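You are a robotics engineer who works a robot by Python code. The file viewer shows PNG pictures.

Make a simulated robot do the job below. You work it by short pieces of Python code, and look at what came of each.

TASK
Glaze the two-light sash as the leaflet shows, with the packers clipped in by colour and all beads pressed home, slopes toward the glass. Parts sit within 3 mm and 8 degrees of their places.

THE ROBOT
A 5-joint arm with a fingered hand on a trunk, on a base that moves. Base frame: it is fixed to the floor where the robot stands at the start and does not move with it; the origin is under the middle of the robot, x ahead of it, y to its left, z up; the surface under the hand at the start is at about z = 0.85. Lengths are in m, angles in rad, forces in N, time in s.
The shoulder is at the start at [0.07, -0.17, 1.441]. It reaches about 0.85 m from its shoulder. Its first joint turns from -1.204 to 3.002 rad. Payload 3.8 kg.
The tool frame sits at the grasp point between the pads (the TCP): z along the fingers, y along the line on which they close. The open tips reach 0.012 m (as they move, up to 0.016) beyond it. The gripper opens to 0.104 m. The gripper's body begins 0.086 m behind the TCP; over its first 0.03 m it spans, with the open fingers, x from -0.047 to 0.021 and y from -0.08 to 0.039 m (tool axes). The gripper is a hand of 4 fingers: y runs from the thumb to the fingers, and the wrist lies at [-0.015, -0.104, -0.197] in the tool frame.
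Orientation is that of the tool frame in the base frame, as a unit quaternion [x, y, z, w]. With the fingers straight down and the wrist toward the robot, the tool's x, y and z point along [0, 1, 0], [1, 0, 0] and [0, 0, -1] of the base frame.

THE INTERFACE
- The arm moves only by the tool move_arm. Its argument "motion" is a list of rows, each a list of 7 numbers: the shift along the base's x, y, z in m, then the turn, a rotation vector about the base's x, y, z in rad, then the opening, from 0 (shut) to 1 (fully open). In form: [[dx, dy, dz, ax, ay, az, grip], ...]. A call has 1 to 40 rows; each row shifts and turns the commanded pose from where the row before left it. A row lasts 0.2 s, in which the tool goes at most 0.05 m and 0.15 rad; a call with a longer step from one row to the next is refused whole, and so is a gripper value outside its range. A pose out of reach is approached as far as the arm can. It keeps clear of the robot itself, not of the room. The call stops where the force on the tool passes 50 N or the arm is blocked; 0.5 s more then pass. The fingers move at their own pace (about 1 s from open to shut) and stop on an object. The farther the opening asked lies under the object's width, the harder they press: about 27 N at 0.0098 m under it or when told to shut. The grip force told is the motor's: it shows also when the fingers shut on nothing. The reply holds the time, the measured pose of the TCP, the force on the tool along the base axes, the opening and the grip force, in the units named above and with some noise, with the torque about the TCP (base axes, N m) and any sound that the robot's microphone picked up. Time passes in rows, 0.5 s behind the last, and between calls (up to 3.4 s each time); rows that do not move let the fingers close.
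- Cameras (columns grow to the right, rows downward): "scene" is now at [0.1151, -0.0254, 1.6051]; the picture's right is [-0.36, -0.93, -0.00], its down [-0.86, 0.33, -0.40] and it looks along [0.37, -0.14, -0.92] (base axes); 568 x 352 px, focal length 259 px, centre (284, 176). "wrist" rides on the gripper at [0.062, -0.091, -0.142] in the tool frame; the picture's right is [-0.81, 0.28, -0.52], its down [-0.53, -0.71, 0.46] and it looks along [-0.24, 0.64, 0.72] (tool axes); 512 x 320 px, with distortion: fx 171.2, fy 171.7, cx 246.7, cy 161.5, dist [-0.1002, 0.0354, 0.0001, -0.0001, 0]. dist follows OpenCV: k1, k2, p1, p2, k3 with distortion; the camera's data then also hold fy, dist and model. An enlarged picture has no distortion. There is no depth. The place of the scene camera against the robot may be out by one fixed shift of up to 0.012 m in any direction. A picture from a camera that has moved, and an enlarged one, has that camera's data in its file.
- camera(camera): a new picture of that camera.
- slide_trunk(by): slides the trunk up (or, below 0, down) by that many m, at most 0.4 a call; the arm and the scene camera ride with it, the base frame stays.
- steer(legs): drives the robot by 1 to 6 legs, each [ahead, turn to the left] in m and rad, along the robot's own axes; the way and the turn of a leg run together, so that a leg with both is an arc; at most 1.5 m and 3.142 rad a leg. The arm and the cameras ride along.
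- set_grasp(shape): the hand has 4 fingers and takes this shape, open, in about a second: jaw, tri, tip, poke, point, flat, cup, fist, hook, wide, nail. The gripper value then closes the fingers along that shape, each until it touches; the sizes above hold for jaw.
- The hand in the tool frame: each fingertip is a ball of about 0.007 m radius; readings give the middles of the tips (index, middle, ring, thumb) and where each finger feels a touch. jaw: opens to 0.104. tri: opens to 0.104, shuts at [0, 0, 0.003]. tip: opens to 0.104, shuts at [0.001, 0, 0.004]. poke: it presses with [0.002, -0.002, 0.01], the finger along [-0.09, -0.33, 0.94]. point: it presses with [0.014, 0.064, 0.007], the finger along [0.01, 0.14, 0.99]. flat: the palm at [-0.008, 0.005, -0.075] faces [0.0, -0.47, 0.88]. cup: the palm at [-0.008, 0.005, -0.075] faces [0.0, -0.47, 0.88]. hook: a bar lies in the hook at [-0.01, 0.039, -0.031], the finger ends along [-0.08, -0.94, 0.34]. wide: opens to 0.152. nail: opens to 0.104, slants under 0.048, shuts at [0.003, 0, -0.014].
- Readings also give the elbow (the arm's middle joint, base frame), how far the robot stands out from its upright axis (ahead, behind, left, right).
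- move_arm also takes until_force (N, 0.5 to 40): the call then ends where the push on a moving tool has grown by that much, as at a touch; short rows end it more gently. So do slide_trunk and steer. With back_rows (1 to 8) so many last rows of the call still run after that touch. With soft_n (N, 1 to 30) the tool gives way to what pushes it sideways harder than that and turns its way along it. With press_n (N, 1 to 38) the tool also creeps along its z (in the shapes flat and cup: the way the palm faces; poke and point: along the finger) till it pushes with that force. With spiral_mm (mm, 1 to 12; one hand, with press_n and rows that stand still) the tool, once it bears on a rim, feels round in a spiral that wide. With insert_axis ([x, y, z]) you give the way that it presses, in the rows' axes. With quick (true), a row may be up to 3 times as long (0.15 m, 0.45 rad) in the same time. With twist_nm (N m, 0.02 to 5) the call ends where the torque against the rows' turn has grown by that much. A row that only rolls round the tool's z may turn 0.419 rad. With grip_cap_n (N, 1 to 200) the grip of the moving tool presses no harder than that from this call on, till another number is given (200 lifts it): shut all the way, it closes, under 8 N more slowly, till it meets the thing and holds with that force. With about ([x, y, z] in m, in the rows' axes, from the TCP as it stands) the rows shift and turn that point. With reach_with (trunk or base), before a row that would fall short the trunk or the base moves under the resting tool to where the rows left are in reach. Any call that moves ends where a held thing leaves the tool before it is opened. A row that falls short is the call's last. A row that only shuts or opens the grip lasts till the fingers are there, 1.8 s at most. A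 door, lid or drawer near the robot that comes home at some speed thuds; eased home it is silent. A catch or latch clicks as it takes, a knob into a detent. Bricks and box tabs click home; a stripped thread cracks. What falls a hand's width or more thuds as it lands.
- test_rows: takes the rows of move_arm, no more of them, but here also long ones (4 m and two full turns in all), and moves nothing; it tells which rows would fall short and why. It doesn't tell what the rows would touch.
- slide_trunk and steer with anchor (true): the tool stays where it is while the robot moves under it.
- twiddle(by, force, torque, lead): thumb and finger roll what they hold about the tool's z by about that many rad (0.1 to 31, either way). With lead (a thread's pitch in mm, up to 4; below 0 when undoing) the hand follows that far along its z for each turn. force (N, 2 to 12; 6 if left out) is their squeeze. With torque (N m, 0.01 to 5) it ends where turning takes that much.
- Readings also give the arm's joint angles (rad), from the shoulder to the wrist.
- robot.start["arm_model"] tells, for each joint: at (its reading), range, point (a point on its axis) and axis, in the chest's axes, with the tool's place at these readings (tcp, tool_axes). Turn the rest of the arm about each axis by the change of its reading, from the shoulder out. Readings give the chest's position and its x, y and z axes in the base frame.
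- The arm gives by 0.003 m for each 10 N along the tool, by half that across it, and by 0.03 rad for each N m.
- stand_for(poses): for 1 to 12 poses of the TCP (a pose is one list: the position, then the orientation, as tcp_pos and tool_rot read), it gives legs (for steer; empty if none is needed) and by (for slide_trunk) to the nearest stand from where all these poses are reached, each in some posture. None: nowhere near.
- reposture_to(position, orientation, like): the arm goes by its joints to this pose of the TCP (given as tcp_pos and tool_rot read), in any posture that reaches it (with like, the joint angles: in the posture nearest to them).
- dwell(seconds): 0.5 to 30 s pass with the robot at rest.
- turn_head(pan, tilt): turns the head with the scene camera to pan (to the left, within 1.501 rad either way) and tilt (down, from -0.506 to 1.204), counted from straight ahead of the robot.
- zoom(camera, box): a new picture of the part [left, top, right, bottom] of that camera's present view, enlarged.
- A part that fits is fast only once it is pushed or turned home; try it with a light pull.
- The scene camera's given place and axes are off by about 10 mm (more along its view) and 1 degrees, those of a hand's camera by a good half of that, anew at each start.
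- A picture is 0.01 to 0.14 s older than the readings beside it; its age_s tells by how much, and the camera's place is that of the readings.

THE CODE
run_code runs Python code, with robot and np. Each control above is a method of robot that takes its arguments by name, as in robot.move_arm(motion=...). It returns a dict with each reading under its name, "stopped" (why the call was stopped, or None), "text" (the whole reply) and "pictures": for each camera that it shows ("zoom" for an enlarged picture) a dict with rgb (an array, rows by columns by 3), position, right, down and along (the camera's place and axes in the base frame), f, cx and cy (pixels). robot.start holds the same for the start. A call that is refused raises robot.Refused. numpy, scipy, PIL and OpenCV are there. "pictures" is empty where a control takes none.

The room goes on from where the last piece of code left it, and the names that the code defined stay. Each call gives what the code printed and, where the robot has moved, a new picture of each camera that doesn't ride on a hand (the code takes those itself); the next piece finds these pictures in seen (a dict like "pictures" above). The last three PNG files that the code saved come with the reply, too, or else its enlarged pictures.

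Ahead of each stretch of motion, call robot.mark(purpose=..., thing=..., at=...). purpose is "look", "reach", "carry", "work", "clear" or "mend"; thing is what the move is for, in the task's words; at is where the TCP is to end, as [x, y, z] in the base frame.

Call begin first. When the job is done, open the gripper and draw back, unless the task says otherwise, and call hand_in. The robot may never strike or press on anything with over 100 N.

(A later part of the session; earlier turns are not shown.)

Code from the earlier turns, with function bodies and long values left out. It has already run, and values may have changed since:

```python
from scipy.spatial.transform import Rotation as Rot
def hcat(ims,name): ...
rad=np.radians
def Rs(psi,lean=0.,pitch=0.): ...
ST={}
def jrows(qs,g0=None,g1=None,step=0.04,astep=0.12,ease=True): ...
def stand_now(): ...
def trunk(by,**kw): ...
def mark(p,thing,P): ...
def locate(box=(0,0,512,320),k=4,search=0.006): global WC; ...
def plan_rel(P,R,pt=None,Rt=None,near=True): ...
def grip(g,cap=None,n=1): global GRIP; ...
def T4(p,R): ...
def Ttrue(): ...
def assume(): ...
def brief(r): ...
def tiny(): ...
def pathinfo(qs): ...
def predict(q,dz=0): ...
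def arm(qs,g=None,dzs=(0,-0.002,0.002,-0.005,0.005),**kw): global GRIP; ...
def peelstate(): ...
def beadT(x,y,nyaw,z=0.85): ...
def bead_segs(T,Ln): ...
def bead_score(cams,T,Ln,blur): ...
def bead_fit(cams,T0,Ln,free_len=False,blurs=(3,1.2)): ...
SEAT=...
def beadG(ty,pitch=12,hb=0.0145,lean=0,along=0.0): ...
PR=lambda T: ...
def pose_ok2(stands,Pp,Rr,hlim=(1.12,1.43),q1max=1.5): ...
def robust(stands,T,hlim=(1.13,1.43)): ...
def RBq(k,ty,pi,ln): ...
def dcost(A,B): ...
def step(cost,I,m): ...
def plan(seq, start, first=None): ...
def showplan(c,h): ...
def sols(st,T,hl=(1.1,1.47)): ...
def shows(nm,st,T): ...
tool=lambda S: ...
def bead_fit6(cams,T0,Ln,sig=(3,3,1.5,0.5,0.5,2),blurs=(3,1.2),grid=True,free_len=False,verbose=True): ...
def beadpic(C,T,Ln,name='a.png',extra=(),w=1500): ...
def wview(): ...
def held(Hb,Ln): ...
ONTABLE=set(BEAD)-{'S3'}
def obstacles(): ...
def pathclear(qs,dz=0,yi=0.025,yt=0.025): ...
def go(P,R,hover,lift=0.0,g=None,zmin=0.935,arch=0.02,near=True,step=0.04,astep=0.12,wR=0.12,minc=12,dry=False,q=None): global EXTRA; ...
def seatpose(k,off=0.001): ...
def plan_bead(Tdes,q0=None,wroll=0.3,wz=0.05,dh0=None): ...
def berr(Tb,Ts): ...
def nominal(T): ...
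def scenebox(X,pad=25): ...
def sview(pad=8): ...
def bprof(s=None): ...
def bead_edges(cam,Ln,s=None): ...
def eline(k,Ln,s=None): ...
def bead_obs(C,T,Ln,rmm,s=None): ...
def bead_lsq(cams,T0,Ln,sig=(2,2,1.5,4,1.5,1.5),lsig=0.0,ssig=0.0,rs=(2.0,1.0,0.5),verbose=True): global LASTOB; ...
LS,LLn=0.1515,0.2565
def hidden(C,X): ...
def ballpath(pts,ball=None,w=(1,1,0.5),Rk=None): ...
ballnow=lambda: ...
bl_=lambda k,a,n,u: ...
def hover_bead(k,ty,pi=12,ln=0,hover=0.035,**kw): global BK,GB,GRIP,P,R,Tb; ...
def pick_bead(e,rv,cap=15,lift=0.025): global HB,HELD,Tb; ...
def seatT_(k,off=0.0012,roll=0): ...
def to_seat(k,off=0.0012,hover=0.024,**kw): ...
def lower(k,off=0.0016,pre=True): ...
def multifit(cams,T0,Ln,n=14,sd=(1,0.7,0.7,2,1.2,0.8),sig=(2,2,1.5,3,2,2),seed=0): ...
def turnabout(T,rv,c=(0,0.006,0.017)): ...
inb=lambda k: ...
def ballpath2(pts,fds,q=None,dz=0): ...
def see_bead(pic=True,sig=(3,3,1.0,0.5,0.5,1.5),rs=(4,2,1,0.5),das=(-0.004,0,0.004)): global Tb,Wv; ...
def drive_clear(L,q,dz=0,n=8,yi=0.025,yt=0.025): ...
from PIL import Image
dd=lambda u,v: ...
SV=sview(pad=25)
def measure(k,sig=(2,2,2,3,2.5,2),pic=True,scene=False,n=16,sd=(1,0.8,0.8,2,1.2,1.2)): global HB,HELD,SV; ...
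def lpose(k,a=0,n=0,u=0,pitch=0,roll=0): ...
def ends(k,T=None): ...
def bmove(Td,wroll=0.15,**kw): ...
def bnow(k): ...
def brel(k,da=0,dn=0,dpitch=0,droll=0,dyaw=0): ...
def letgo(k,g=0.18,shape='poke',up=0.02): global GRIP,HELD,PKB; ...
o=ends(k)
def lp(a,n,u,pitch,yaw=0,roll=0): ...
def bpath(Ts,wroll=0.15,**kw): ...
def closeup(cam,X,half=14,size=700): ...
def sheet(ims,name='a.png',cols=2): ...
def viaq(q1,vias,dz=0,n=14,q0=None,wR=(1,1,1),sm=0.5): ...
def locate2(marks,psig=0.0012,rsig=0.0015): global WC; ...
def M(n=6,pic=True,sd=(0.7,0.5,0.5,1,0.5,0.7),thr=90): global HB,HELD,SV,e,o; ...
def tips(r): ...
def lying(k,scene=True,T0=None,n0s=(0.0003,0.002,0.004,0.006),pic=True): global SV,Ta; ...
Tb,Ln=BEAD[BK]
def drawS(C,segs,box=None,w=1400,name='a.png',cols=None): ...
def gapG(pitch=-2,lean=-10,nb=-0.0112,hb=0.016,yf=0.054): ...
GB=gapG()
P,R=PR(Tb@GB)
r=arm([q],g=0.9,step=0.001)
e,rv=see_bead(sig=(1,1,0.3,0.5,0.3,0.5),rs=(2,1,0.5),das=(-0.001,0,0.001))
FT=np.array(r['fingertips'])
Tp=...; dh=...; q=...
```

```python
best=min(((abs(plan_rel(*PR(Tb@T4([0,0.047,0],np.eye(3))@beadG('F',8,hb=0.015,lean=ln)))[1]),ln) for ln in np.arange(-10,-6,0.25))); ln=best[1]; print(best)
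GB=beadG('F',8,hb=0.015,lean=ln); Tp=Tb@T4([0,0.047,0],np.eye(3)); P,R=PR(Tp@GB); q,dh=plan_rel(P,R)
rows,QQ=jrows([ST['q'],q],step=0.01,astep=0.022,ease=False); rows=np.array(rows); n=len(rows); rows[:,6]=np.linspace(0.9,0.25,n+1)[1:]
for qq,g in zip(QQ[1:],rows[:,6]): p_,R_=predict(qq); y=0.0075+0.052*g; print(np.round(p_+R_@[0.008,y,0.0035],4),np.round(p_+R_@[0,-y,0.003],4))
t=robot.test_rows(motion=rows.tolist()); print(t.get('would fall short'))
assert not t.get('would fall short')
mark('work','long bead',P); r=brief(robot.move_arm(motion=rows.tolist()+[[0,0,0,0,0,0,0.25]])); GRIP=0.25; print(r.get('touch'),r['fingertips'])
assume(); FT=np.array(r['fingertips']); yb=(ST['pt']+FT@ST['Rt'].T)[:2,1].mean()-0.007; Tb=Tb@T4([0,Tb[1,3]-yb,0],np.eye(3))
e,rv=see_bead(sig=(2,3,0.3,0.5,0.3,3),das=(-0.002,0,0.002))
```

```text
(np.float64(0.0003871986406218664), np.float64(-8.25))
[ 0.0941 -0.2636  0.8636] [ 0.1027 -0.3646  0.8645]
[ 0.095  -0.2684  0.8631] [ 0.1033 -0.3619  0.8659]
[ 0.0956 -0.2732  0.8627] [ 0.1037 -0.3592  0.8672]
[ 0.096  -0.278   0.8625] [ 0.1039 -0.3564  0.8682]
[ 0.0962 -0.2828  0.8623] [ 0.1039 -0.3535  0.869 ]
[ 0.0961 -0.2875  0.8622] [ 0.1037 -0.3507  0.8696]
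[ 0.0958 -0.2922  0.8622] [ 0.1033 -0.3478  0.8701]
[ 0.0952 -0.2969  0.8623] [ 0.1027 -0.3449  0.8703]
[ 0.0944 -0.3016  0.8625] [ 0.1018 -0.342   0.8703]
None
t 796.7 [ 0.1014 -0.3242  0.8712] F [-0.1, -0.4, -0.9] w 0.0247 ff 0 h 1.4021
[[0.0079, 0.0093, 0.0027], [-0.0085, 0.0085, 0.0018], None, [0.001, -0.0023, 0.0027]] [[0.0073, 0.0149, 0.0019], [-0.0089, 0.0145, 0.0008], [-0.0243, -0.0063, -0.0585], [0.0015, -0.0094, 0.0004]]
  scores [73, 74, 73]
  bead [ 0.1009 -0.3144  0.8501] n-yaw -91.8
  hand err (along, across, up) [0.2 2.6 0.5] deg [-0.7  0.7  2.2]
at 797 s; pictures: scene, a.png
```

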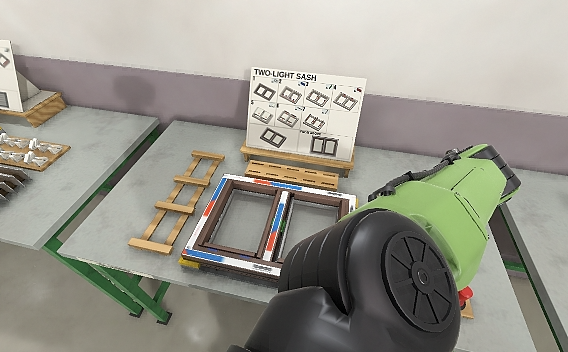

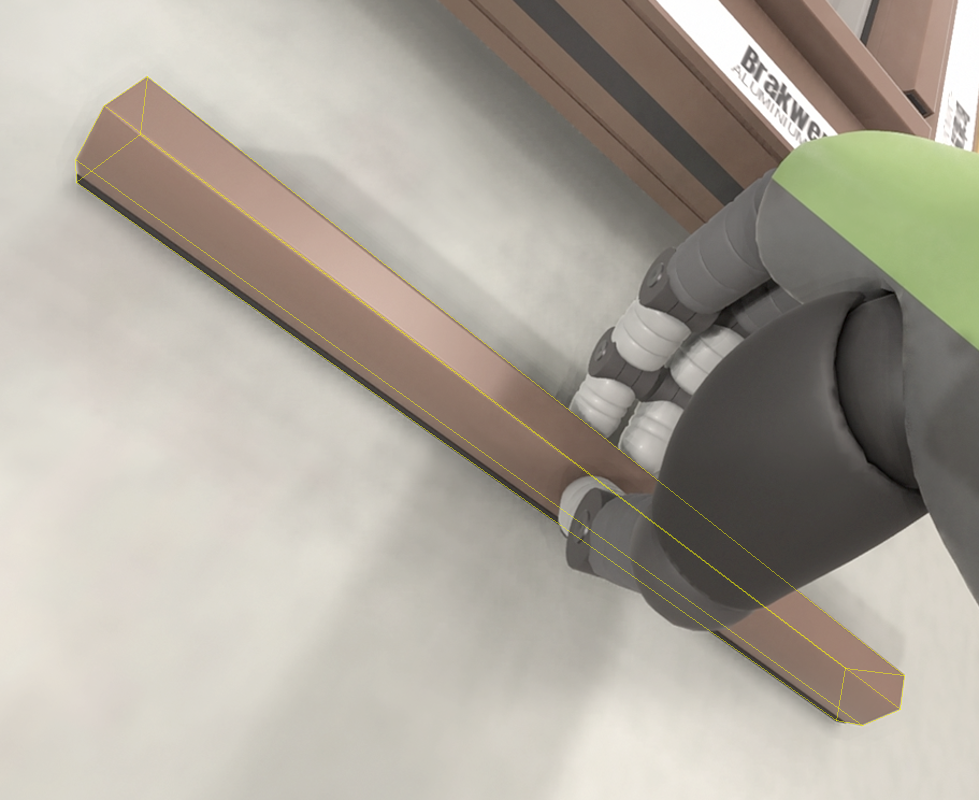

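```python
HB=np.linalg.inv(Ttrue())@Tb; mark('reach','long bead',ST['pt'])
r=grip(0.0,cap=15,n=1); r=brief(robot.move_arm(motion=[[0,0,0,0,0,0,0.0]]*2)); tips(r); assert 0.003<r['gripper_width']<0.016
ONTABLE.discard('L1'); mark('carry','long bead',(SEAT['RL']@np.linalg.inv(HB))[:3,3]); r=trunk(0.075)
Wv=wview(); out=multifit([Wv],Ttrue()@HB,LLn,n=24,sd=(1,1.5,1,2,1,1.8),sig=(2,3,2,4,3,3))
for s_,T in out[:3]: print('%.1f'%s_,np.round(T[:3,3],4),np.round(np.degrees(Rot.from_matrix(Tb[:3,:3].T@T[:3,:3]).as_rotvec()),1))
HB=np.linalg.inv(Ttrue())@out[0][1]; HELD=held(HB,LLn); beadpic(Wv,out[0][1],LLn); tips(r)
k='RL'; Td=lp(-0.002,-0.008,0,0.5); T=Td@np.linalg.inv(HB); shows('RL',stand_now(),T)
```

```text
t 797.9 [ 0.1014 -0.3241  0.8712] F [-0.3, 0.1, 0.4] w 0.0073 ff 15 h 1.4021
  tips [0.0096, 0.0116, 0.0038] [0.0005, -0.0125, 0.0027]
t 798.5 [ 0.101  -0.3239  0.8713] F [-0.4, 0.0, 0.1] w 0.0064 ff 15 h 1.4022
  di 0.9 touches on the bead [[8.2, 1.7, 12.4], [-8.8, 1.7, 16.1], [-0.5, 15.6, 16.7]]
t 800.0 [ 0.101  -0.3238  0.9474] F [0.1, 0.2, -1.4] w 0.0064 ff 15 h 1.4775
115.9 [ 0.101  -0.3178  0.9235] [1.  2.2 0.8]
115.0 [ 0.1011 -0.3178  0.9236] [1.  2.2 0.8]
114.8 [ 0.101  -0.3178  0.9235] [1.  2.2 0.8]
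  di 0.9 touches on the bead [[8.1, 0.1, 14.4], [-9.6, -0.6, 16.3], [-0.1, 12.5, 17.8]]
RL ['h 1.410 m 0.12 s 0.6 [-1.03  1.52  1.76 -0.13  1.23]']
at 800 s; pictures: scene, a.png
```

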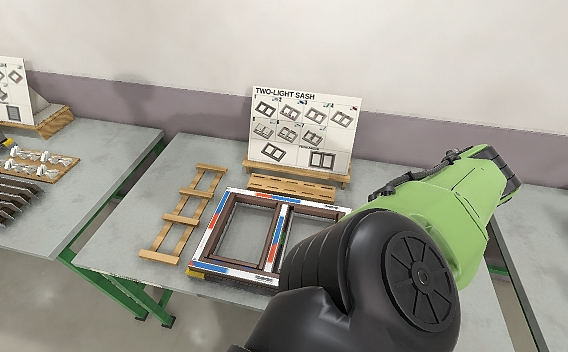

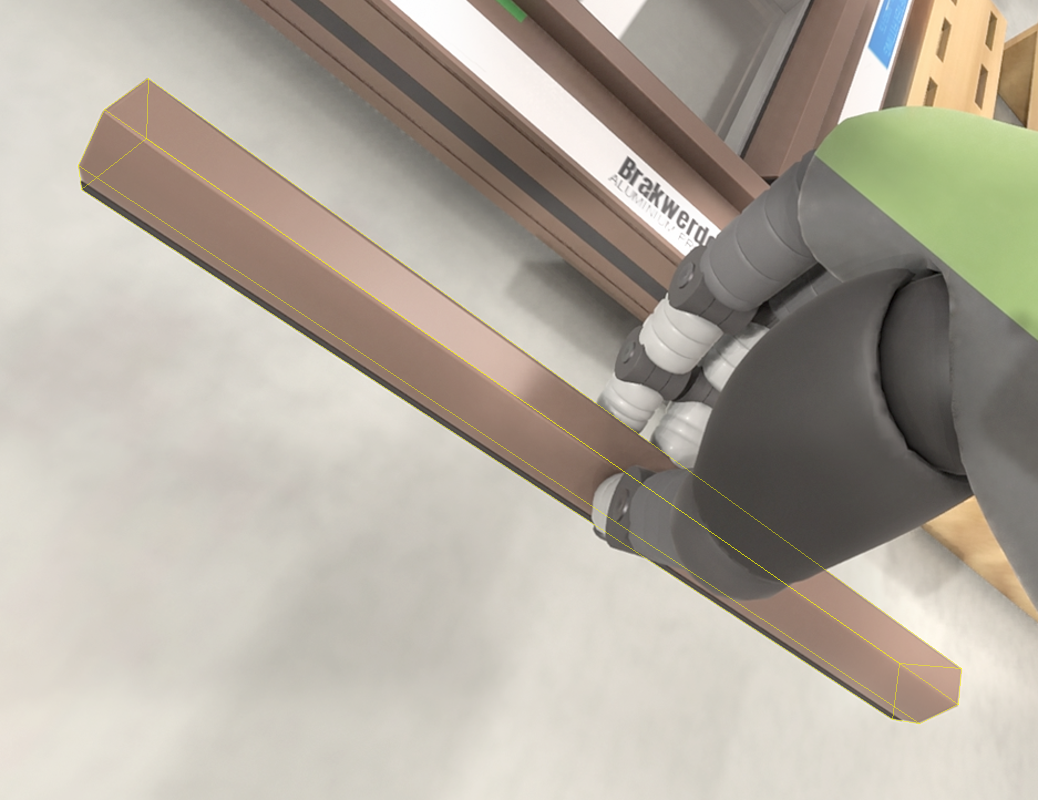

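```python
Td=lp(-0.002,-0.009,0,0.4,1.2); T=Td@np.linalg.inv(HB); q1,dh=plan_bead(Td,nominal(T),wroll=0.5,wz=0.02); print(np.round(q1,2),ST['cp'][2]+dh)
qs=viaq(q1,[[0.099,-0.295,0.972],[0.078,-0.205,0.992]],0,n=12,wR=(0.7,2,0.5))
for q in qs: p_,R_=predict(q); X=p_+HELD@R_.T; print(np.round(p_,3),np.round(R_[:,2],2),np.round(q,2),np.round(X[0],3),np.round(X[-1],3))
print(pathinfo(qs),pathclear(qs)); tiny()
```

```text
plan: err mm [-0. -0.] deg [ 0. -0.  0.] dh -0.0652 s 0.6
[-1.03  1.53  1.75 -0.12  1.21] 1.4122765871176568
[ 0.1   -0.302  0.966] [ 0.12 -0.08 -0.99] [-1.08  1.14  0.83  0.89  0.72] [ 0.226 -0.279  0.944] [-0.026 -0.332  0.946]
[ 0.097 -0.279  0.978] [ 0.11 -0.01 -0.99] [-1.08  1.17  0.83  0.97  0.66] [ 0.219 -0.24   0.956] [-0.025 -0.321  0.957]
[ 0.091 -0.252  0.986] [ 0.1   0.05 -0.99] [-1.08  1.2   0.86  1.02  0.61] [ 0.209 -0.2    0.964] [-0.026 -0.305  0.964]
[ 0.084 -0.223  0.99 ] [ 0.08  0.09 -0.99] [-1.07  1.23  0.92  1.03  0.59] [ 0.197 -0.162  0.969] [-0.03  -0.284  0.968]
[ 0.076 -0.196  0.991] [ 0.07  0.12 -0.99] [-1.07  1.26  0.98  1.    0.58] [ 0.186 -0.129  0.971] [-0.034 -0.262  0.968]
[ 0.067 -0.169  0.991] [ 0.06  0.13 -0.99] [-1.07  1.29  1.05  0.95  0.58] [ 0.175 -0.098  0.971] [-0.041 -0.239  0.968]
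[ 0.058 -0.143  0.991] [ 0.06  0.12 -0.99] [-1.07  1.34  1.13  0.88  0.6 ] [ 0.164 -0.069  0.97 ] [-0.048 -0.215  0.969]
[ 0.048 -0.116  0.991] [ 0.05  0.1  -0.99] [-1.07  1.38  1.22  0.79  0.65] [ 0.153 -0.042  0.968] [-0.058 -0.19   0.97 ]
[ 0.037 -0.09   0.991] [ 0.05  0.05 -1.  ] [-1.08  1.44  1.32  0.66  0.73] [ 0.143 -0.019  0.965] [-0.07  -0.162  0.974]
[ 0.025 -0.063  0.99 ] [ 0.06 -0.01 -1.  ] [-1.09  1.5   1.43  0.49  0.85] [ 0.137 -0.002  0.961] [-0.087 -0.128  0.976]
[ 0.013 -0.036  0.988] [ 0.09 -0.07 -0.99] [-1.08  1.55  1.58  0.24  1.02] [0.133 0.005 0.96 ] [-0.108 -0.084  0.974]
[-0.001 -0.012  0.991] [ 0.11 -0.1  -0.99] [-1.03  1.53  1.75 -0.12  1.21] [ 0.127 -0.004  0.969] [-0.129 -0.026  0.971]
rows 14, lowest 0.930, highest TCP 0.994, most tilt 12 deg {}
at 800 s; pictures: a.png
```

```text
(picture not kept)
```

```python
r=arm(qs,step=0.035,astep=0.11); MARKS=['NR','FR','LR']
def locate2b(marks):
    locate((0,0,512,320),search=0.004)
locate((0,0,512,320)); n_=locate2(MARKS); M(16,thr=110,sd=(1,0.8,0.8,1.5,1,1.3)); tips(r)
for kw in (dict(da=0.004),dict(dn=0.004),dict(droll=-2)):
    print(kw); plan_bead(brel(k,**kw),wroll=2,wz=0.001)
```

```text
t 803.4 [-0.0009 -0.0129  0.9927] F [0.8, -0.4, 0.3] w 0.0063 ff 16 h 1.4765
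true TCP [ 0.0009 -0.0127  0.9915] n 73 med 0.08, fix mm [-0.2 -0.3 -0.1] mrad [-1.4 -0.9 -1.1] sd [0.3 0.6 0.2]
true TCP [ 0.0006 -0.0122  0.9908] n 76 144 med 0.80 fix [-0.6  0.2 -0.8] [-0.1 -3.4 -0.4]
true TCP [ 0.0006 -0.0122  0.9908] n 75 143 med 0.79 fix [-0.6  0.2 -0.8] [-0.1 -3.5 -0.4]
scene fix n 133 med 0.02, fix mm [ 0.3  0.9 -0. ] mrad [ 0.8 -0.2 -0.4] sd [1.1 1.6 1.4]
  scores [117, 116, 116, 115]
  bead vs seat: along 1.8, off wall -8.4, up 65.5 mm; roll -1.4 pitch 0.44 yaw 0.22
  ends (toward far, off wall, up): near [-1.8 -7.9 64.5] far [-1.8 -8.9 66.5] roll -1.4
  di 2.0 touches on the bead [[6.5, -0.2, 14.8], [-11.4, -1.2, 17.1], [-3.8, 12.0, 16.9]]
{'da': 0.004}
  plan: err mm [0. 0.] deg [-0.  0. -0.] dh -0.0003 s 0.6
{'dn': 0.004}
  plan: err mm [-0. -0.] deg [ 0. -0.  0.] dh 0.0024 s 0.6
{'droll': -2}
  plan: err mm [-0. -0.] deg [ 0. -0.  0.] dh 0.0028 s 0.6
at 803 s; pictures: scene, a.png
```

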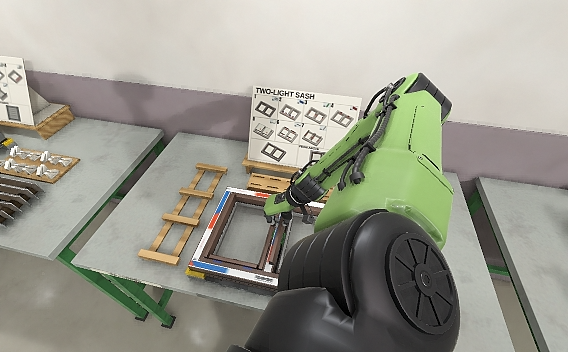

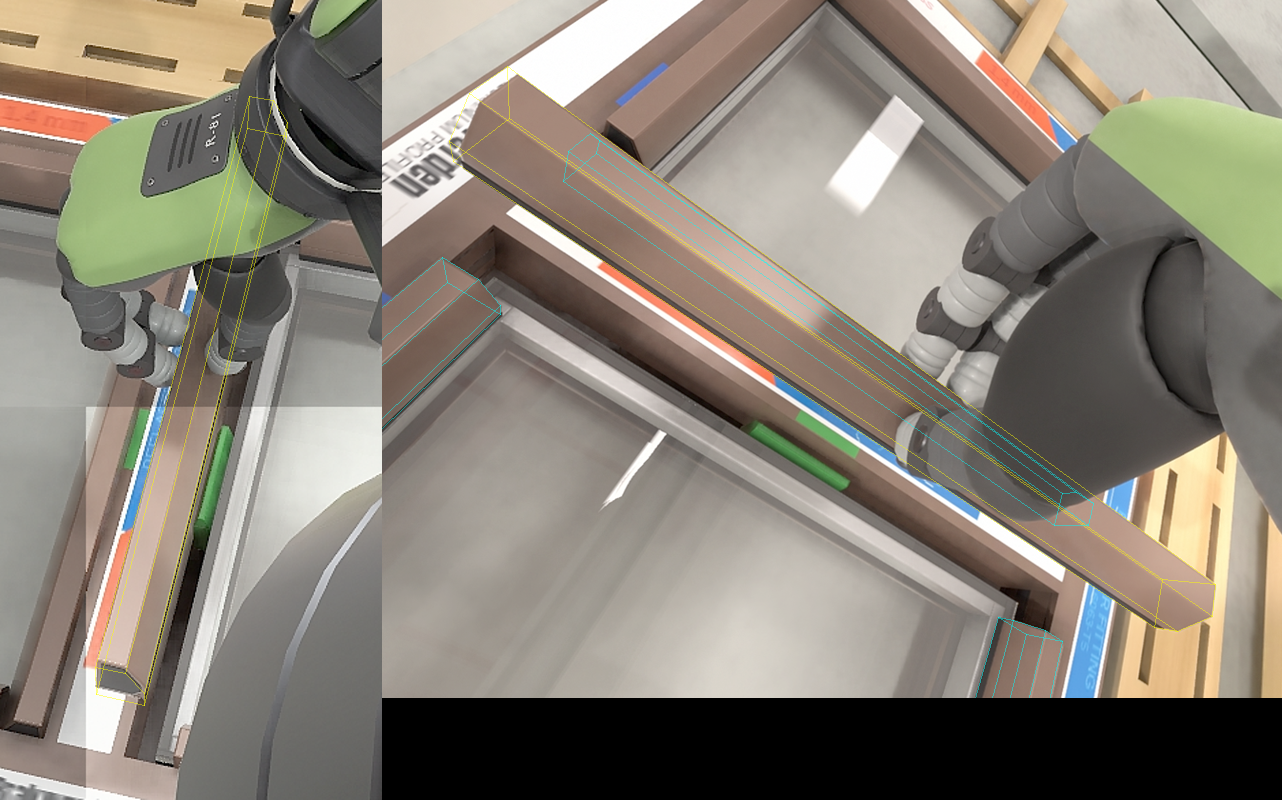

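```python
MARKS=['NR','FR']; HB=HB@T4([-0.002,0,0],np.eye(3)); M(24,thr=110,sd=(1.5,0.8,0.8,1.5,0.8,0.8))
```

```text
true TCP [ 0.0009 -0.012   0.991 ] n 73 120 med 0.69 fix [-0.2  0.4 -0.6] [-1.2 -0.7 -0.6]
scene fix n 133 med 0.02, fix mm [ 0.3  0.9 -0. ] mrad [ 0.8 -0.2 -0.4] sd [1.1 1.6 1.4]
  scores [122, 122, 121, 121]
  bead vs seat: along 1.5, off wall -8.6, up 65.7 mm; roll -1.6 pitch 0.19 yaw 0.23
  ends (toward far, off wall, up): near [-1.4 -8.1 65.3] far [-1.5 -9.1 66.2] roll -1.6
at 803 s; pictures: a.png
```

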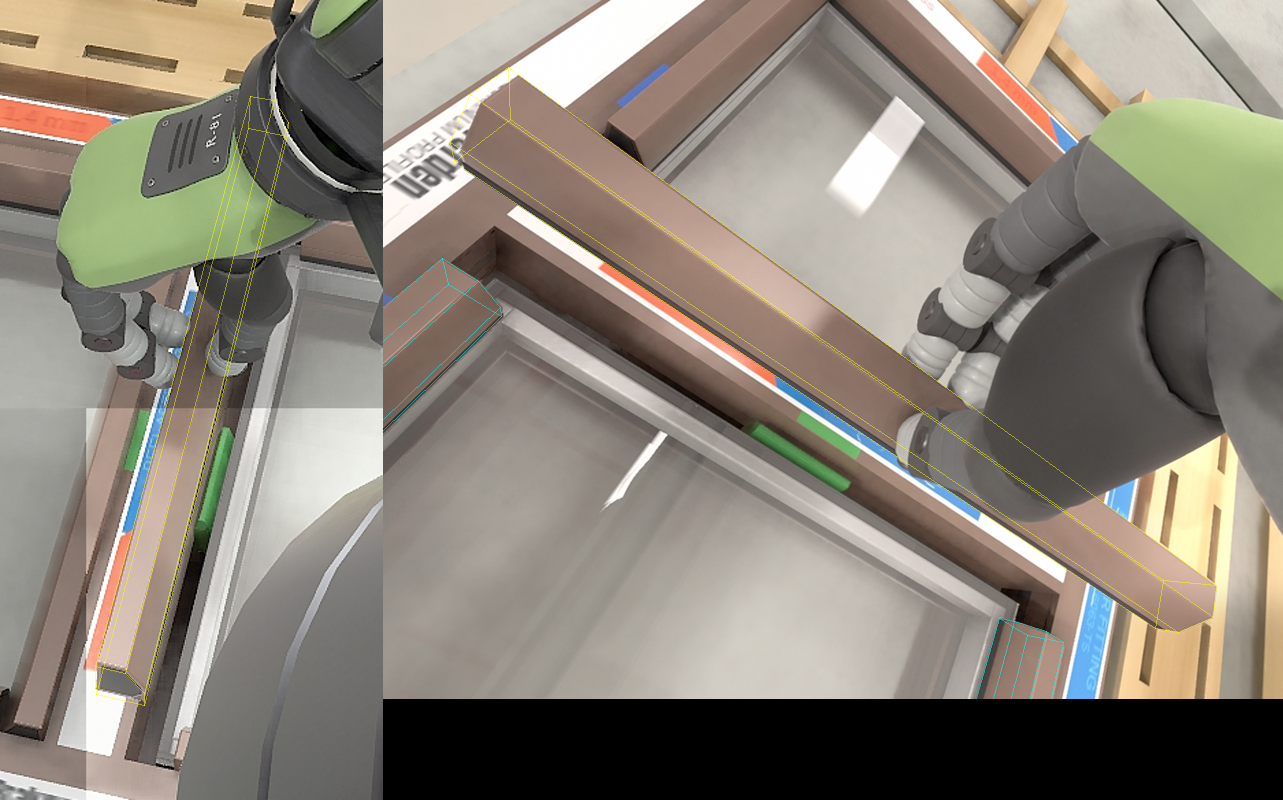

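```python
T0=Ttrue()@HB; out=[]
for da in (-0.002,-0.003,-0.004):
    for dp in (0,-0.6,-1.2,-1.8):
        for dy in (-0.6,0,0.6):
            T=bead_lsq([WC,SV],turnabout(T0@T4([da,0,0],np.eye(3)),[0,dp,dy]),LLn,sig=(2,2,2,3,2.5,2),rs=(1.5,1,0.6,0.5),verbose=False); out.append((float(np.sum(np.exp(-(LASTOB[1]/0.00015)**2))),T))
out.sort(key=lambda o:-o[0])
for s_,T in out[:4]: print('%.1f'%s_,end=''); berr(T,SEAT[k])
T=bead_lsq([WC,SV],out[0][1],LLn,sig=(2,2,2,3,2.5,2),lsig=2,rs=(1.5,1,0.5))
hcat([beadpic(SV,out[0][1],LLn,None,w=800),beadpic(WC,out[0][1],LLn,None,w=900)],'a.png')
```

```text
121.5  bead vs seat: along 1.4, off wall -8.6, up 65.7 mm; roll -1.6 pitch 0.18 yaw 0.23
121.3  bead vs seat: along -0.3, off wall -9.2, up 64.5 mm; roll -2.4 pitch 0.22 yaw 0.26
121.0  bead vs seat: along 1.4, off wall -8.6, up 65.7 mm; roll -1.6 pitch 0.18 yaw 0.23
120.7  bead vs seat: along -0.3, off wall -9.2, up 64.5 mm; roll -2.3 pitch 0.22 yaw 0.26
  bead [-0.0014 -0.0069  0.9702] n [159, 89] med 0.11 moved [-0.1 -0.  -0.1] [-0.02 -0.03  0.01] sd [0.5 0.1 0.3] [0.27 0.18 0.07] len 256.7(0.8)
at 803 s; pictures: a.png
```

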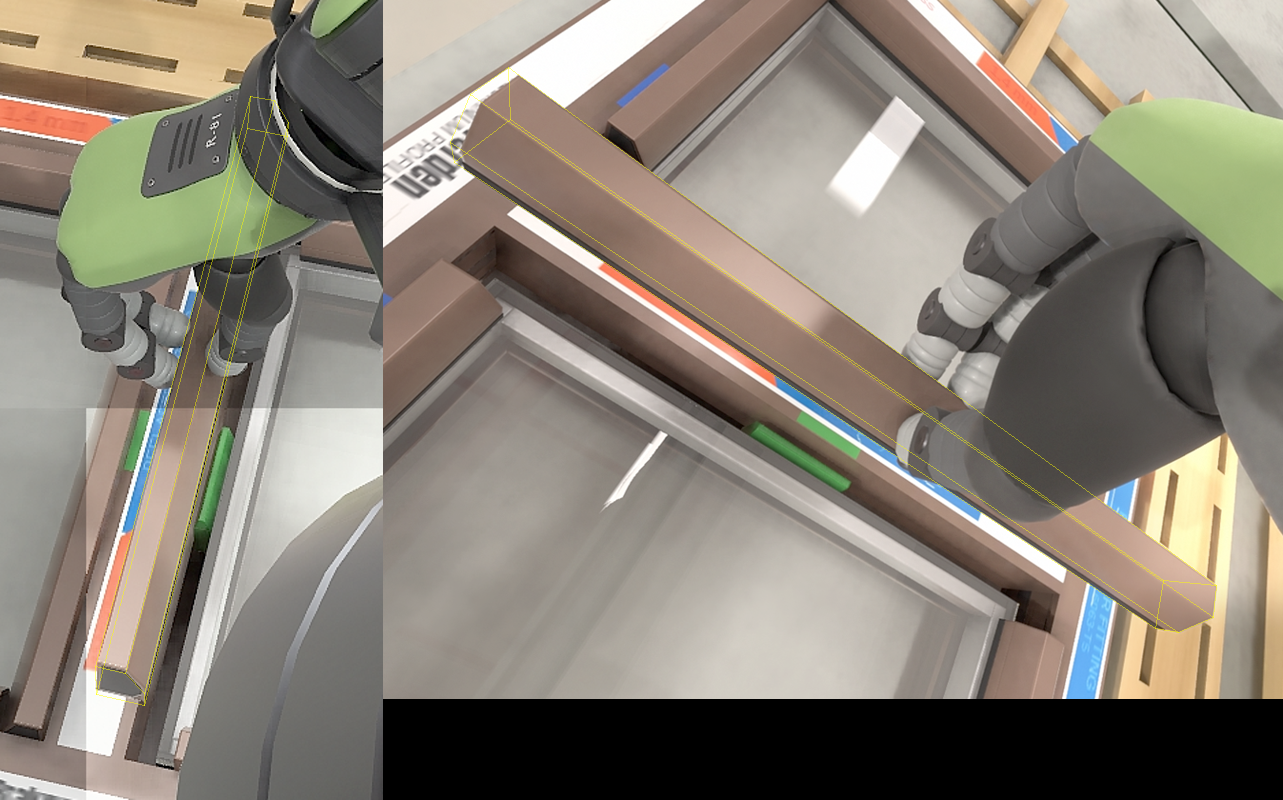

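```python
def score(): return float(np.sum(np.array([3 if o_[1][0]=='E' else 1 for o_ in LASTOB[0]])*np.exp(-(LASTOB[1]/0.00017)**2)))
def multifit(cams,T0,Ln,n=14,sd=(1,0.7,0.7,2,1.2,0.8),sig=(2,2,1.5,3,2,2),seed=0):
    rng=np.random.default_rng(seed); out=[]; c=np.array([0,0.006,0.017])
    for i in range(n):
        x=rng.normal(size=6)*np.r_[np.array(sd[:3])*1e-3,rad(np.array(sd[3:],float))]*(i>0)
        T=bead_lsq(cams,T0@T4(c+x[:3],Rot.from_rotvec(x[3:]).as_matrix())@T4(-c,np.eye(3)),Ln,sig=sig,rs=(2,1,0.6,0.5),verbose=False); out.append((score(),T))
    out.sort(key=lambda o:-o[0]); return out
HB=np.linalg.inv(Ttrue())@out[1][1]; e=berr(out[1][1],SEAT[k])
mark('work','long bead',(lpose(k,0,0,0.007)@np.linalg.inv(HB))[:3,3])
r=trunk(0.019-e[2],until_force=3.5); M(16,thr=140,sd=(1.2,0.6,0.6,1,0.6,0.8)); tips(r)
```

```text
bead vs seat: along -0.3, off wall -9.2, up 64.5 mm; roll -2.4 pitch 0.22 yaw 0.26
t 806.8 [-0.0004 -0.0129  0.946 ] F [0.1, -0.2, -0.3] w 0.0063 ff 15 h 1.4299
true TCP [ 0.0003 -0.0113  0.9457] n 56 102 med 0.35 fix [-0.3  0.7 -0.4] [-3.6 -0.7 -2.4]
scene fix n 147 med 0.03, fix mm [0.3 0.9 0. ] mrad [ 0.7 -0.2 -0.3] sd [1.  1.5 1.4]
  scores [144, 136, 129, 114]
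  bead vs seat: along 1.8, off wall -10.5, up 21.2 mm; roll -5.6 pitch -0.21 yaw 2.55
  ends (toward far, off wall, up): near [-1.7 -4.8 21.4] far [ -2.  -16.2  21. ] roll -5.6
  di -1.5 touches on the bead [[7.7, -0.5, 13.5], [-12.3, -0.5, 16.3], [-2.2, 11.9, 16.7]]
at 807 s; pictures: scene, a.png
```

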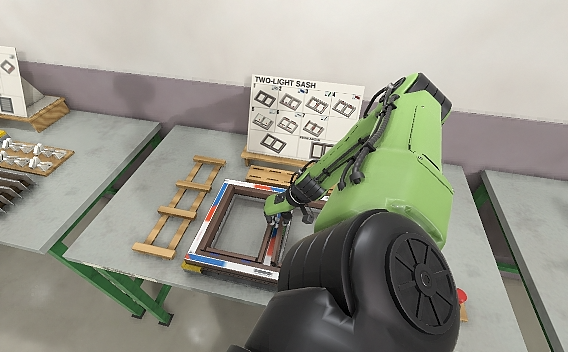

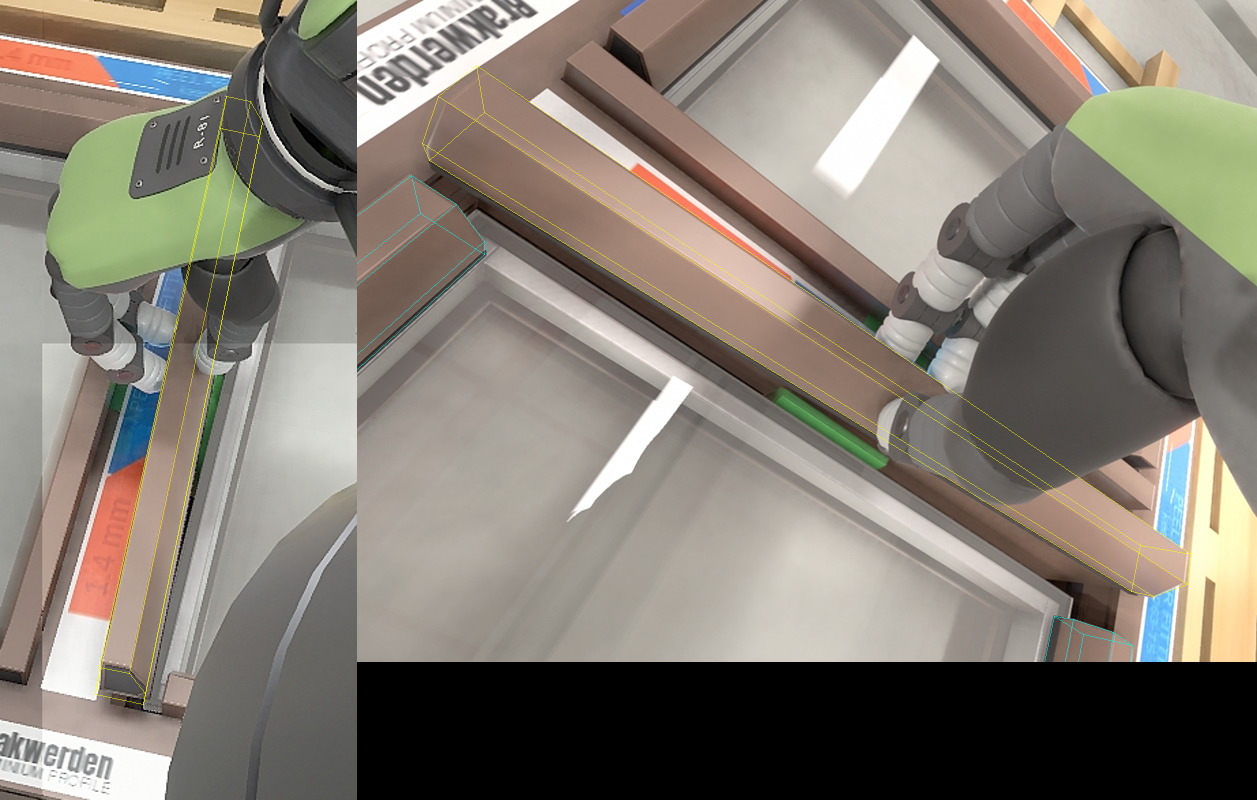

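```python
r=bpath([lp(-0.0028,-0.008,0.0183,0.5,1.5,-5),lp(-0.003,0.0022,0.0172,0.6,0.3,-3)],until_force=5); M(16,thr=140,sd=(1.2,0.6,0.6,1,0.6,0.8)); tips(r)
```

```text
plan: err mm [0. 0.] deg [-1.6  0.  -0. ] dh -0.0000 s 0.6
  plan: err mm [-0. -0.] deg [1.1 0.  0. ] dh 0.0000 s 0.5
t 808.5 [-0.0018 -0.0232  0.9437] F [0.3, 3.2, -0.5] w 0.0053 ff 15 h 1.4307
  di -0.1 touches on the bead [[7.2, -0.6, 13.2], [-12.2, -0.4, 15.4], [-1.6, 11.9, 17.8]]
true TCP [-0.0002 -0.0214  0.9426] n 76 109 med 0.33 fix [0.6 0.7 0.1] [-2.8 -1.1 -1.8]
scene fix n 153 med 0.03, fix mm [0.1 1.1 0.1] mrad [ 0.7 -0.3 -0.3] sd [1.  1.5 1.3]
  scores [161, 161, 157, 145]
  bead vs seat: along 2.1, off wall 1.9, up 17.9 mm; roll 0.8 pitch -1.94 yaw 0.33
  ends (toward far, off wall, up): near [-2.   2.6 22.3] far [-2.1  1.2 13.6] roll 0.8
  di -0.1 touches on the bead [[7.7, -1.0, 12.8], [-11.6, -0.8, 15.5], [-1.0, 11.7, 17.1]]
at 808 s; pictures: scene, a.png
```

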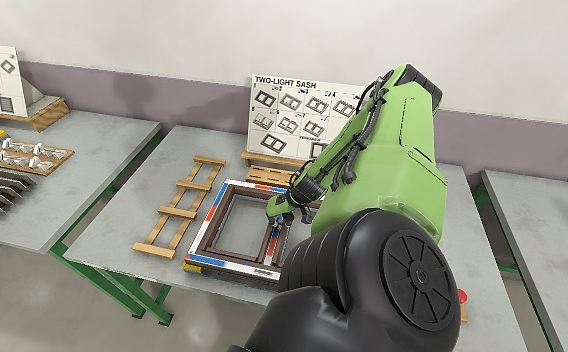

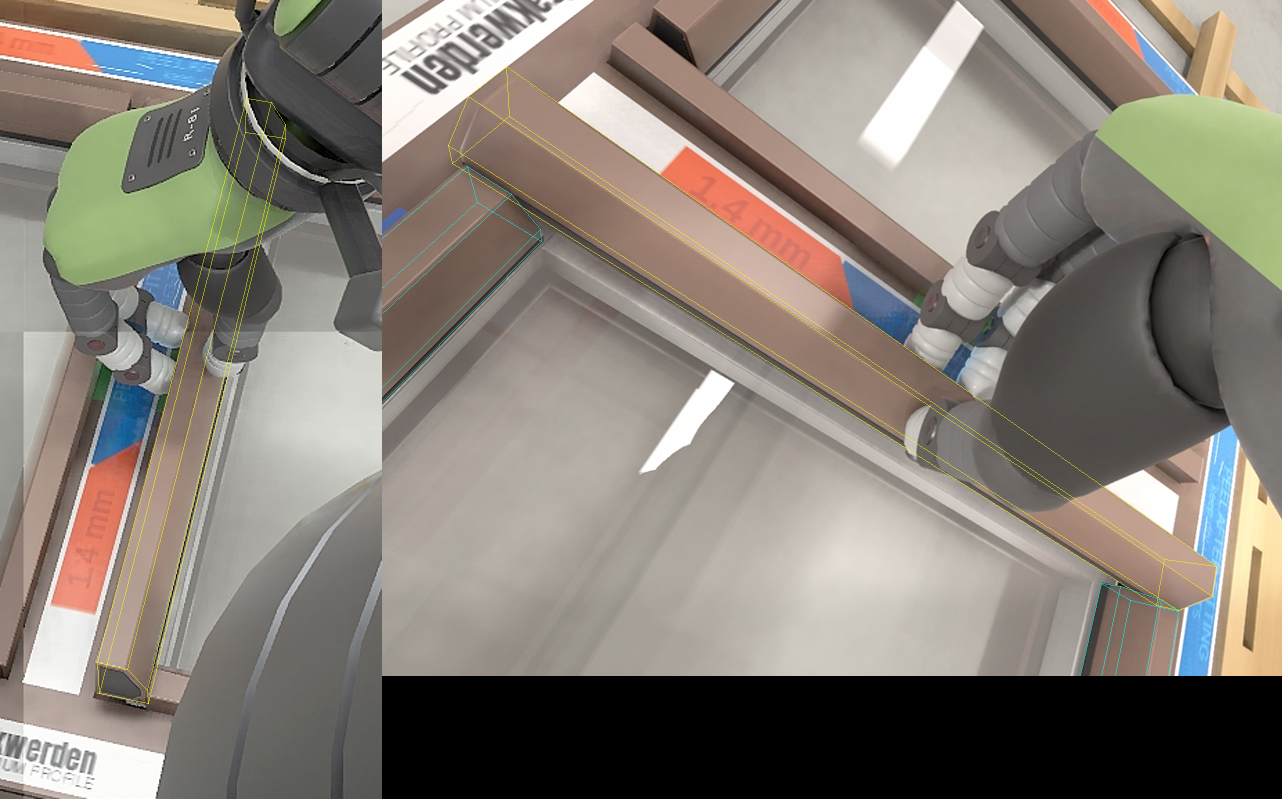

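```python
out=multifit([WC],Ttrue()@HB,LLn,n=24,sd=(1.5,1,1,1.5,0.8,0.5),sig=(3,3,3,3,2.5,2))
for s_,T in out[:3]: print('%.1f'%s_,end=''); ends(k,T)
a_=beadpic(WC,out[0][1],LLn,None,w=850)
sheet([closeup('wrist',[-0.128,-0.028,0.926],20,850),closeup('scene',[-0.128,-0.028,0.926],10,850),closeup('wrist',[0.125,-0.028,0.922],14,850),a_ if isinstance(a_,Image.Image) else Image.fromarray(np.asarray(a_).astype(np.uint8))])
```

```text
122.5  ends (toward far, off wall, up): near [-2.6 -0.  20.6] far [-2.7 -0.2 14.6] roll -3.8
122.3  ends (toward far, off wall, up): near [-2.6 -0.  20.7] far [-2.7 -0.2 14.6] roll -3.8
120.3  ends (toward far, off wall, up): near [-2.7 -0.1 20.4] far [-2.7 -0.2 14.7] roll -3.8
at 808 s; pictures: a.png
```

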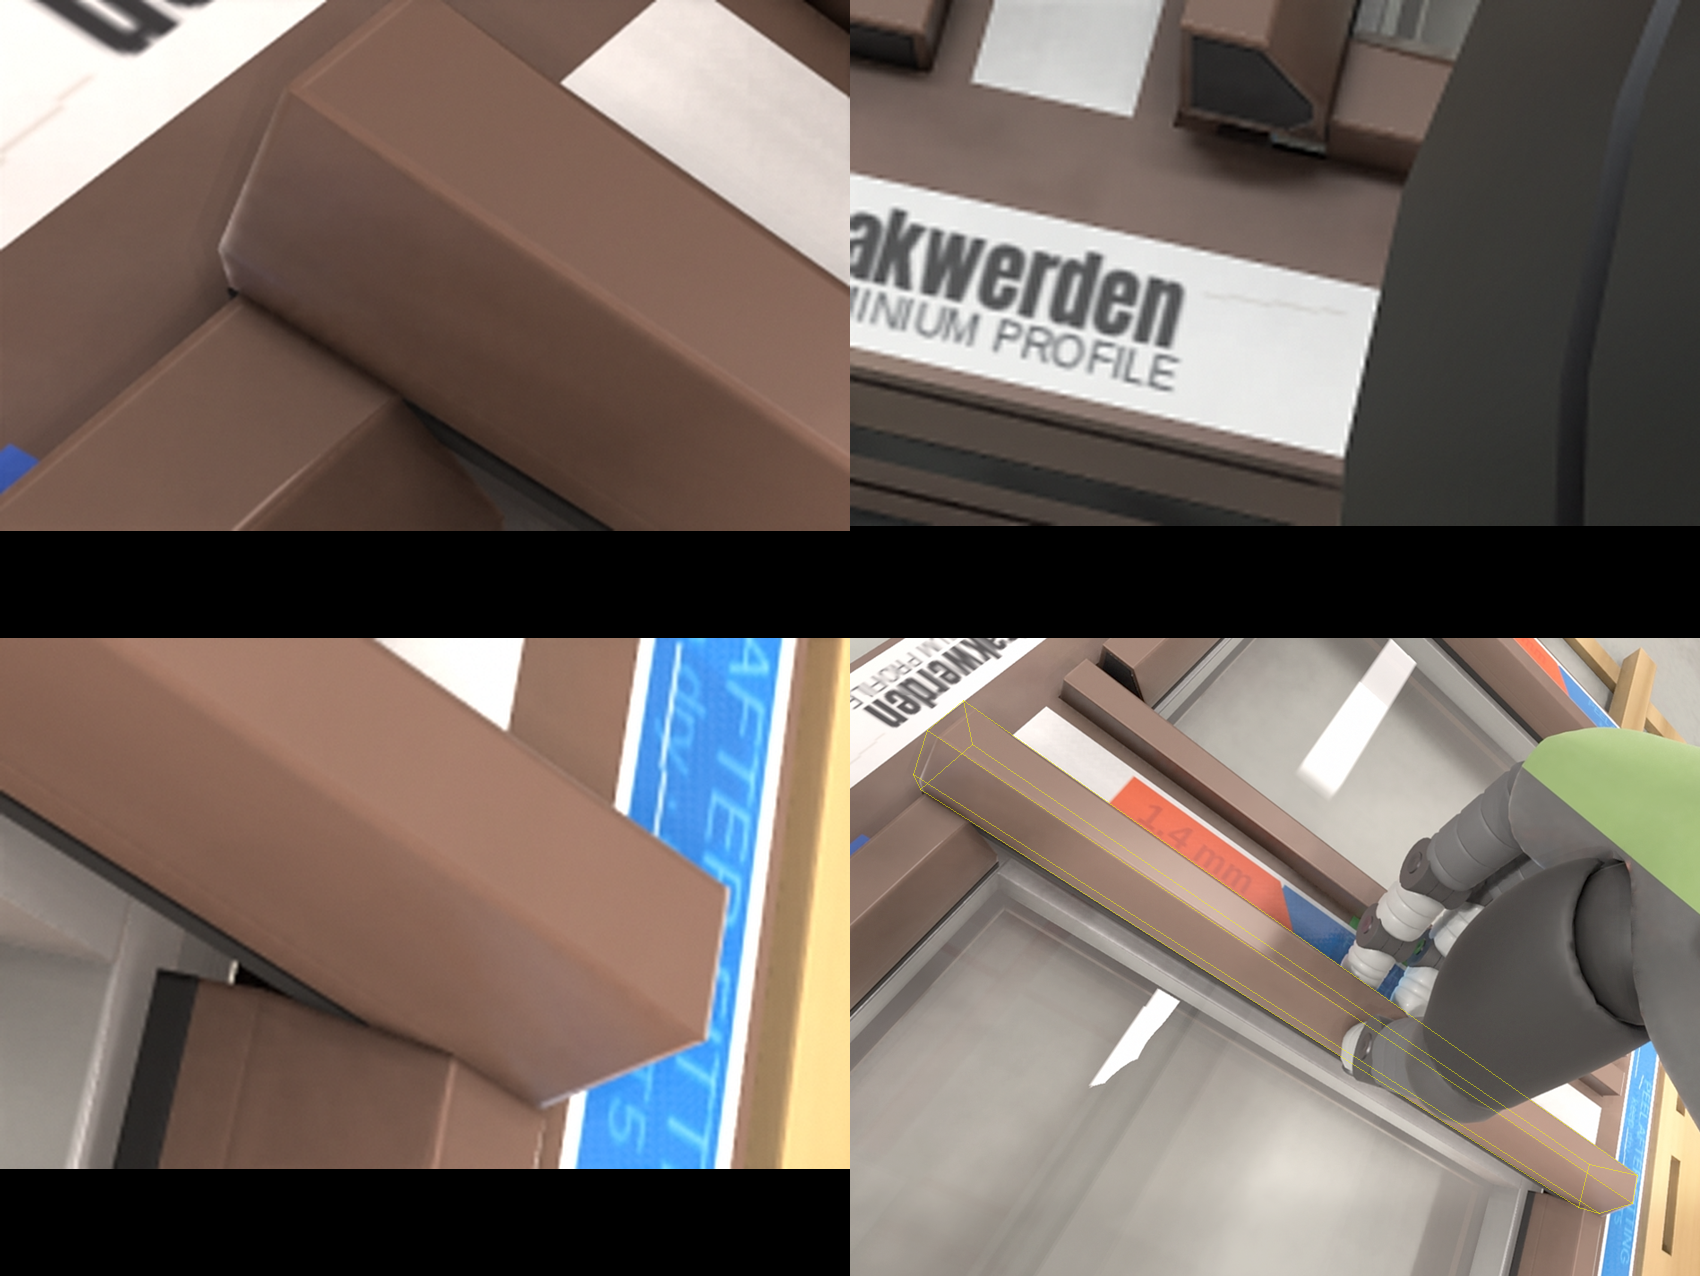

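```python
HB=np.linalg.inv(Ttrue())@out[0][1]@T4([-0.001,0,0],np.eye(3))
def MW(n=16,sd=(1.2,0.7,0.7,1.5,0.8,0.5)):
    global HB,HELD,e,o
    locate2(MARKS); out=multifit([WC],Ttrue()@HB,LLn,n=n,sd=sd,sig=(2,2,2,3,2.5,2)); print('  scores',[round(o[0]) for o in out[:4]]); T=out[0][1]; HB=np.linalg.inv(Ttrue())@T; HELD=held(HB,LLn); e=berr(T,SEAT[k]); o=ends(k)
    a_=beadpic(WC,T,LLn,None,w=760); a_=a_ if isinstance(a_,Image.Image) else Image.fromarray(np.asarray(a_).astype(np.uint8))
    sheet([closeup('wrist',[-0.128,-0.028,0.926],20,850),closeup('scene',[-0.128,-0.028,0.922],10,850),closeup('wrist',[0.125,-0.028,0.922],14,850),a_])
r=trunk(-0.0048,until_force=6); MW(); tips(r)
```

```text
t 809.4 [-0.0019 -0.0227  0.9393] F [0.9, 4.4, 0.8] w 0.0052 ff 15 h 1.4254
true TCP [-0.0004 -0.0214  0.9377] n 84 107 med 0.34 fix [ 0.1  1.5 -0.7] [-3.8 -1.1 -2. ]
  scores [136, 131, 126, 125]
  bead vs seat: along 0.6, off wall -0.1, up 12.1 mm; roll -2.6 pitch -1.38 yaw 0.08
  ends (toward far, off wall, up): near [-0.6  0.2 15.2] far [-0.7 -0.3  9. ] roll -2.6
  di 0.0 touches on the bead [[9.0, -0.2, 13.5], [-10.0, 0.0, 16.6], [-0.8, 12.0, 17.8]]
at 809 s; pictures: scene, a.png
```

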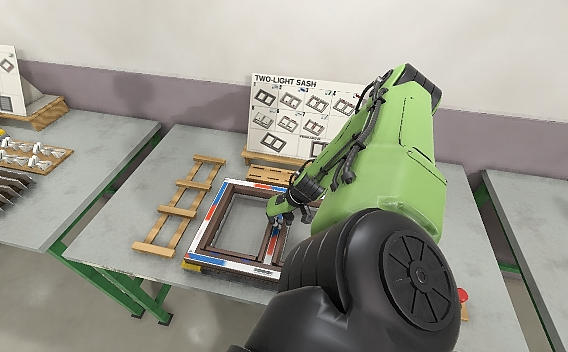

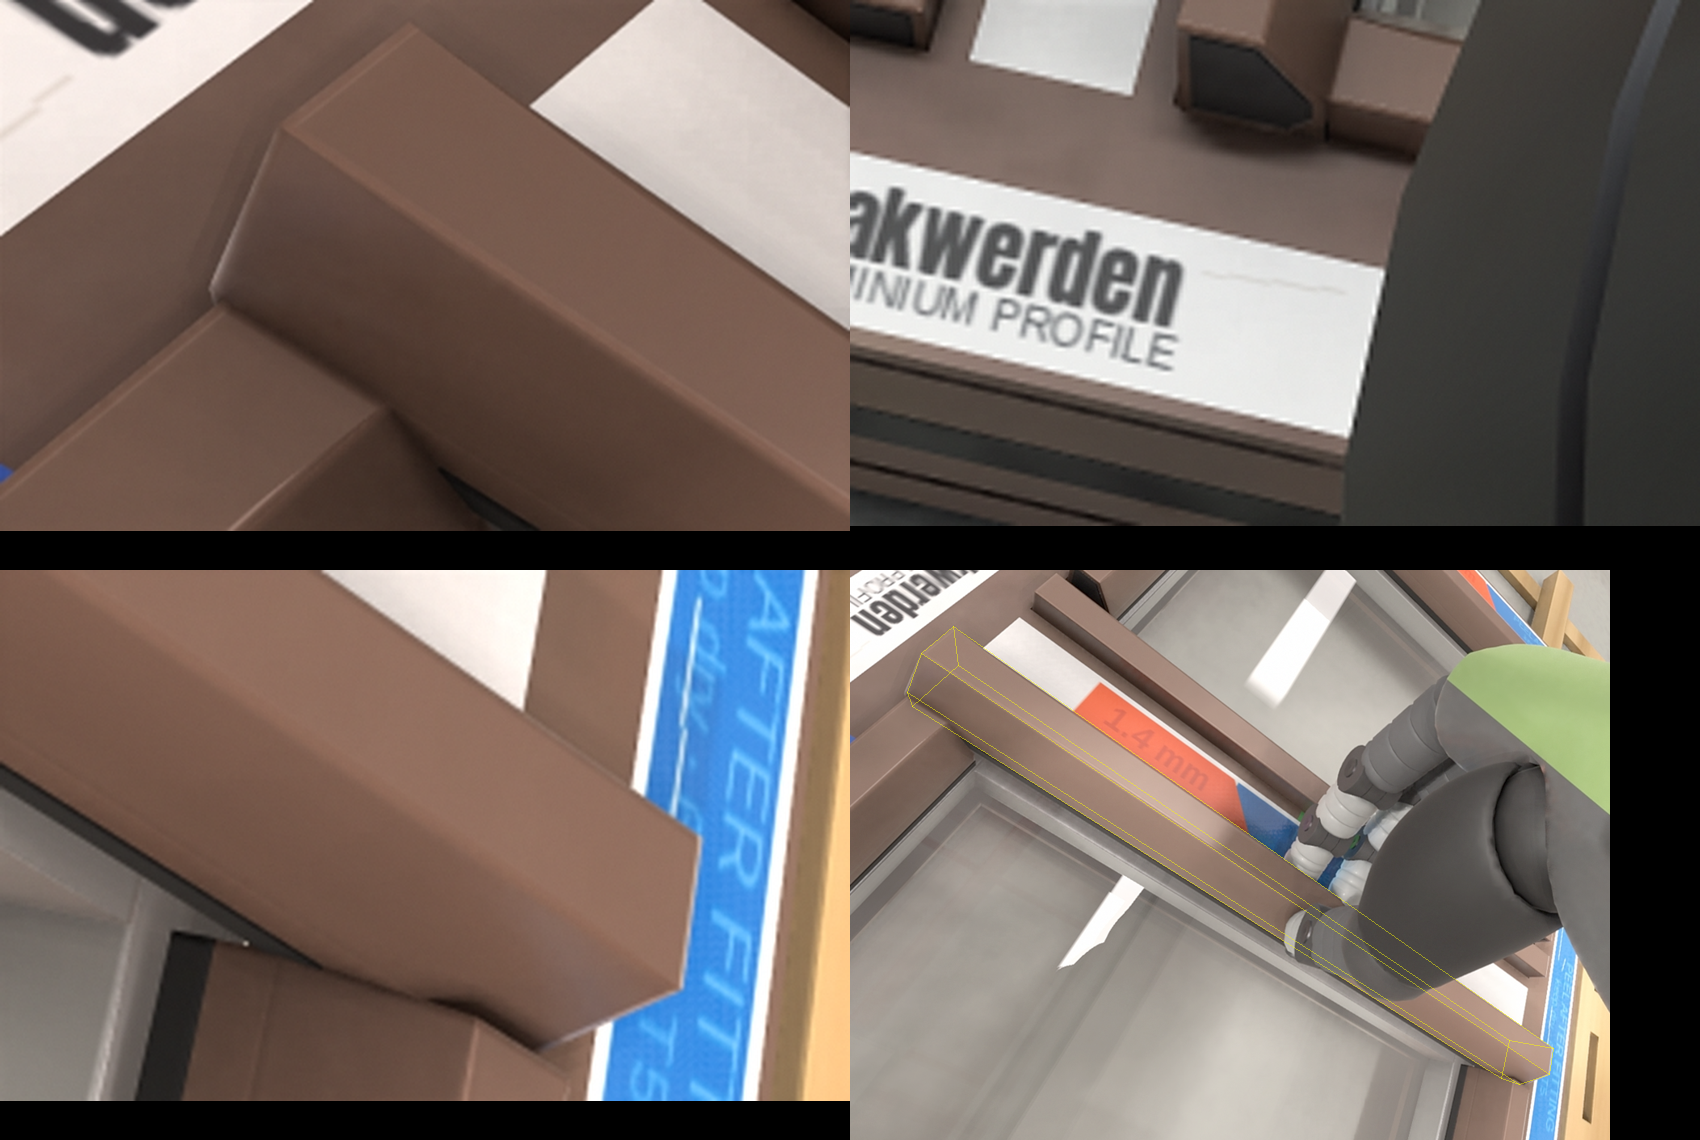

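```python
q,dh=plan_bead(brel(k,da=0.0024),wroll=1,wz=1); r=arm([q],step=0.002,until_force=5); MW(12); tips(r)
if o['near'][0]>-0.1:
    r=trunk(-0.006,until_force=6); MW(16,sd=(1,0.7,0.7,1.5,1.2,0.5)); tips(r)
```

```text
plan: err mm [0. 0.] deg [-0.1  0.   0. ] dh -0.0000 s 0.5
t 810.3 [-0.001  -0.0247  0.9405] F [-2.2, 3.4, 0.3] w 0.0052 ff 15 h 1.4254
true TCP [ 0.0008 -0.0213  0.938 ] n 82 113 med 0.34 fix [ 0.2  1.2 -0.5] [-5.4 -1.1 -1.6]
  scores [138, 138, 135, 132]
  bead vs seat: along -0.4, off wall -0.2, up 12.2 mm; roll -2.9 pitch -1.33 yaw 0.07
  ends (toward far, off wall, up): near [ 0.4  0.1 15.2] far [ 0.3 -0.4  9.2] roll -2.9
  di 0.4 touches on the bead [[9.1, -1.0, 14.1], [-10.5, 0.3, 16.5], [-0.5, 12.0, 17.5]]
t 811.1 [-0.0012 -0.0226  0.9347] F [-0.6, 2.2, 0.6] w 0.0052 ff 15 h 1.4209
true TCP [ 0.0009 -0.0214  0.9327] n 95 110 med 0.34 fix [-0.8 -0.1 -1. ] [ 0.1 -0.2 -0.9]
  scores [138, 134, 129, 120]
  bead vs seat: along -1.0, off wall 0.0, up 7.0 mm; roll -2.7 pitch 0.27 yaw 0.13
  ends (toward far, off wall, up): near [1.  0.3 6.4] far [ 1.  -0.2  7.6] roll -2.7
  di 0.4 touches on the bead [[9.4, 0.2, 14.3], [-11.5, -0.2, 15.9], [-0.3, 12.1, 18.3]]
at 811 s; pictures: scene, a.png
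```

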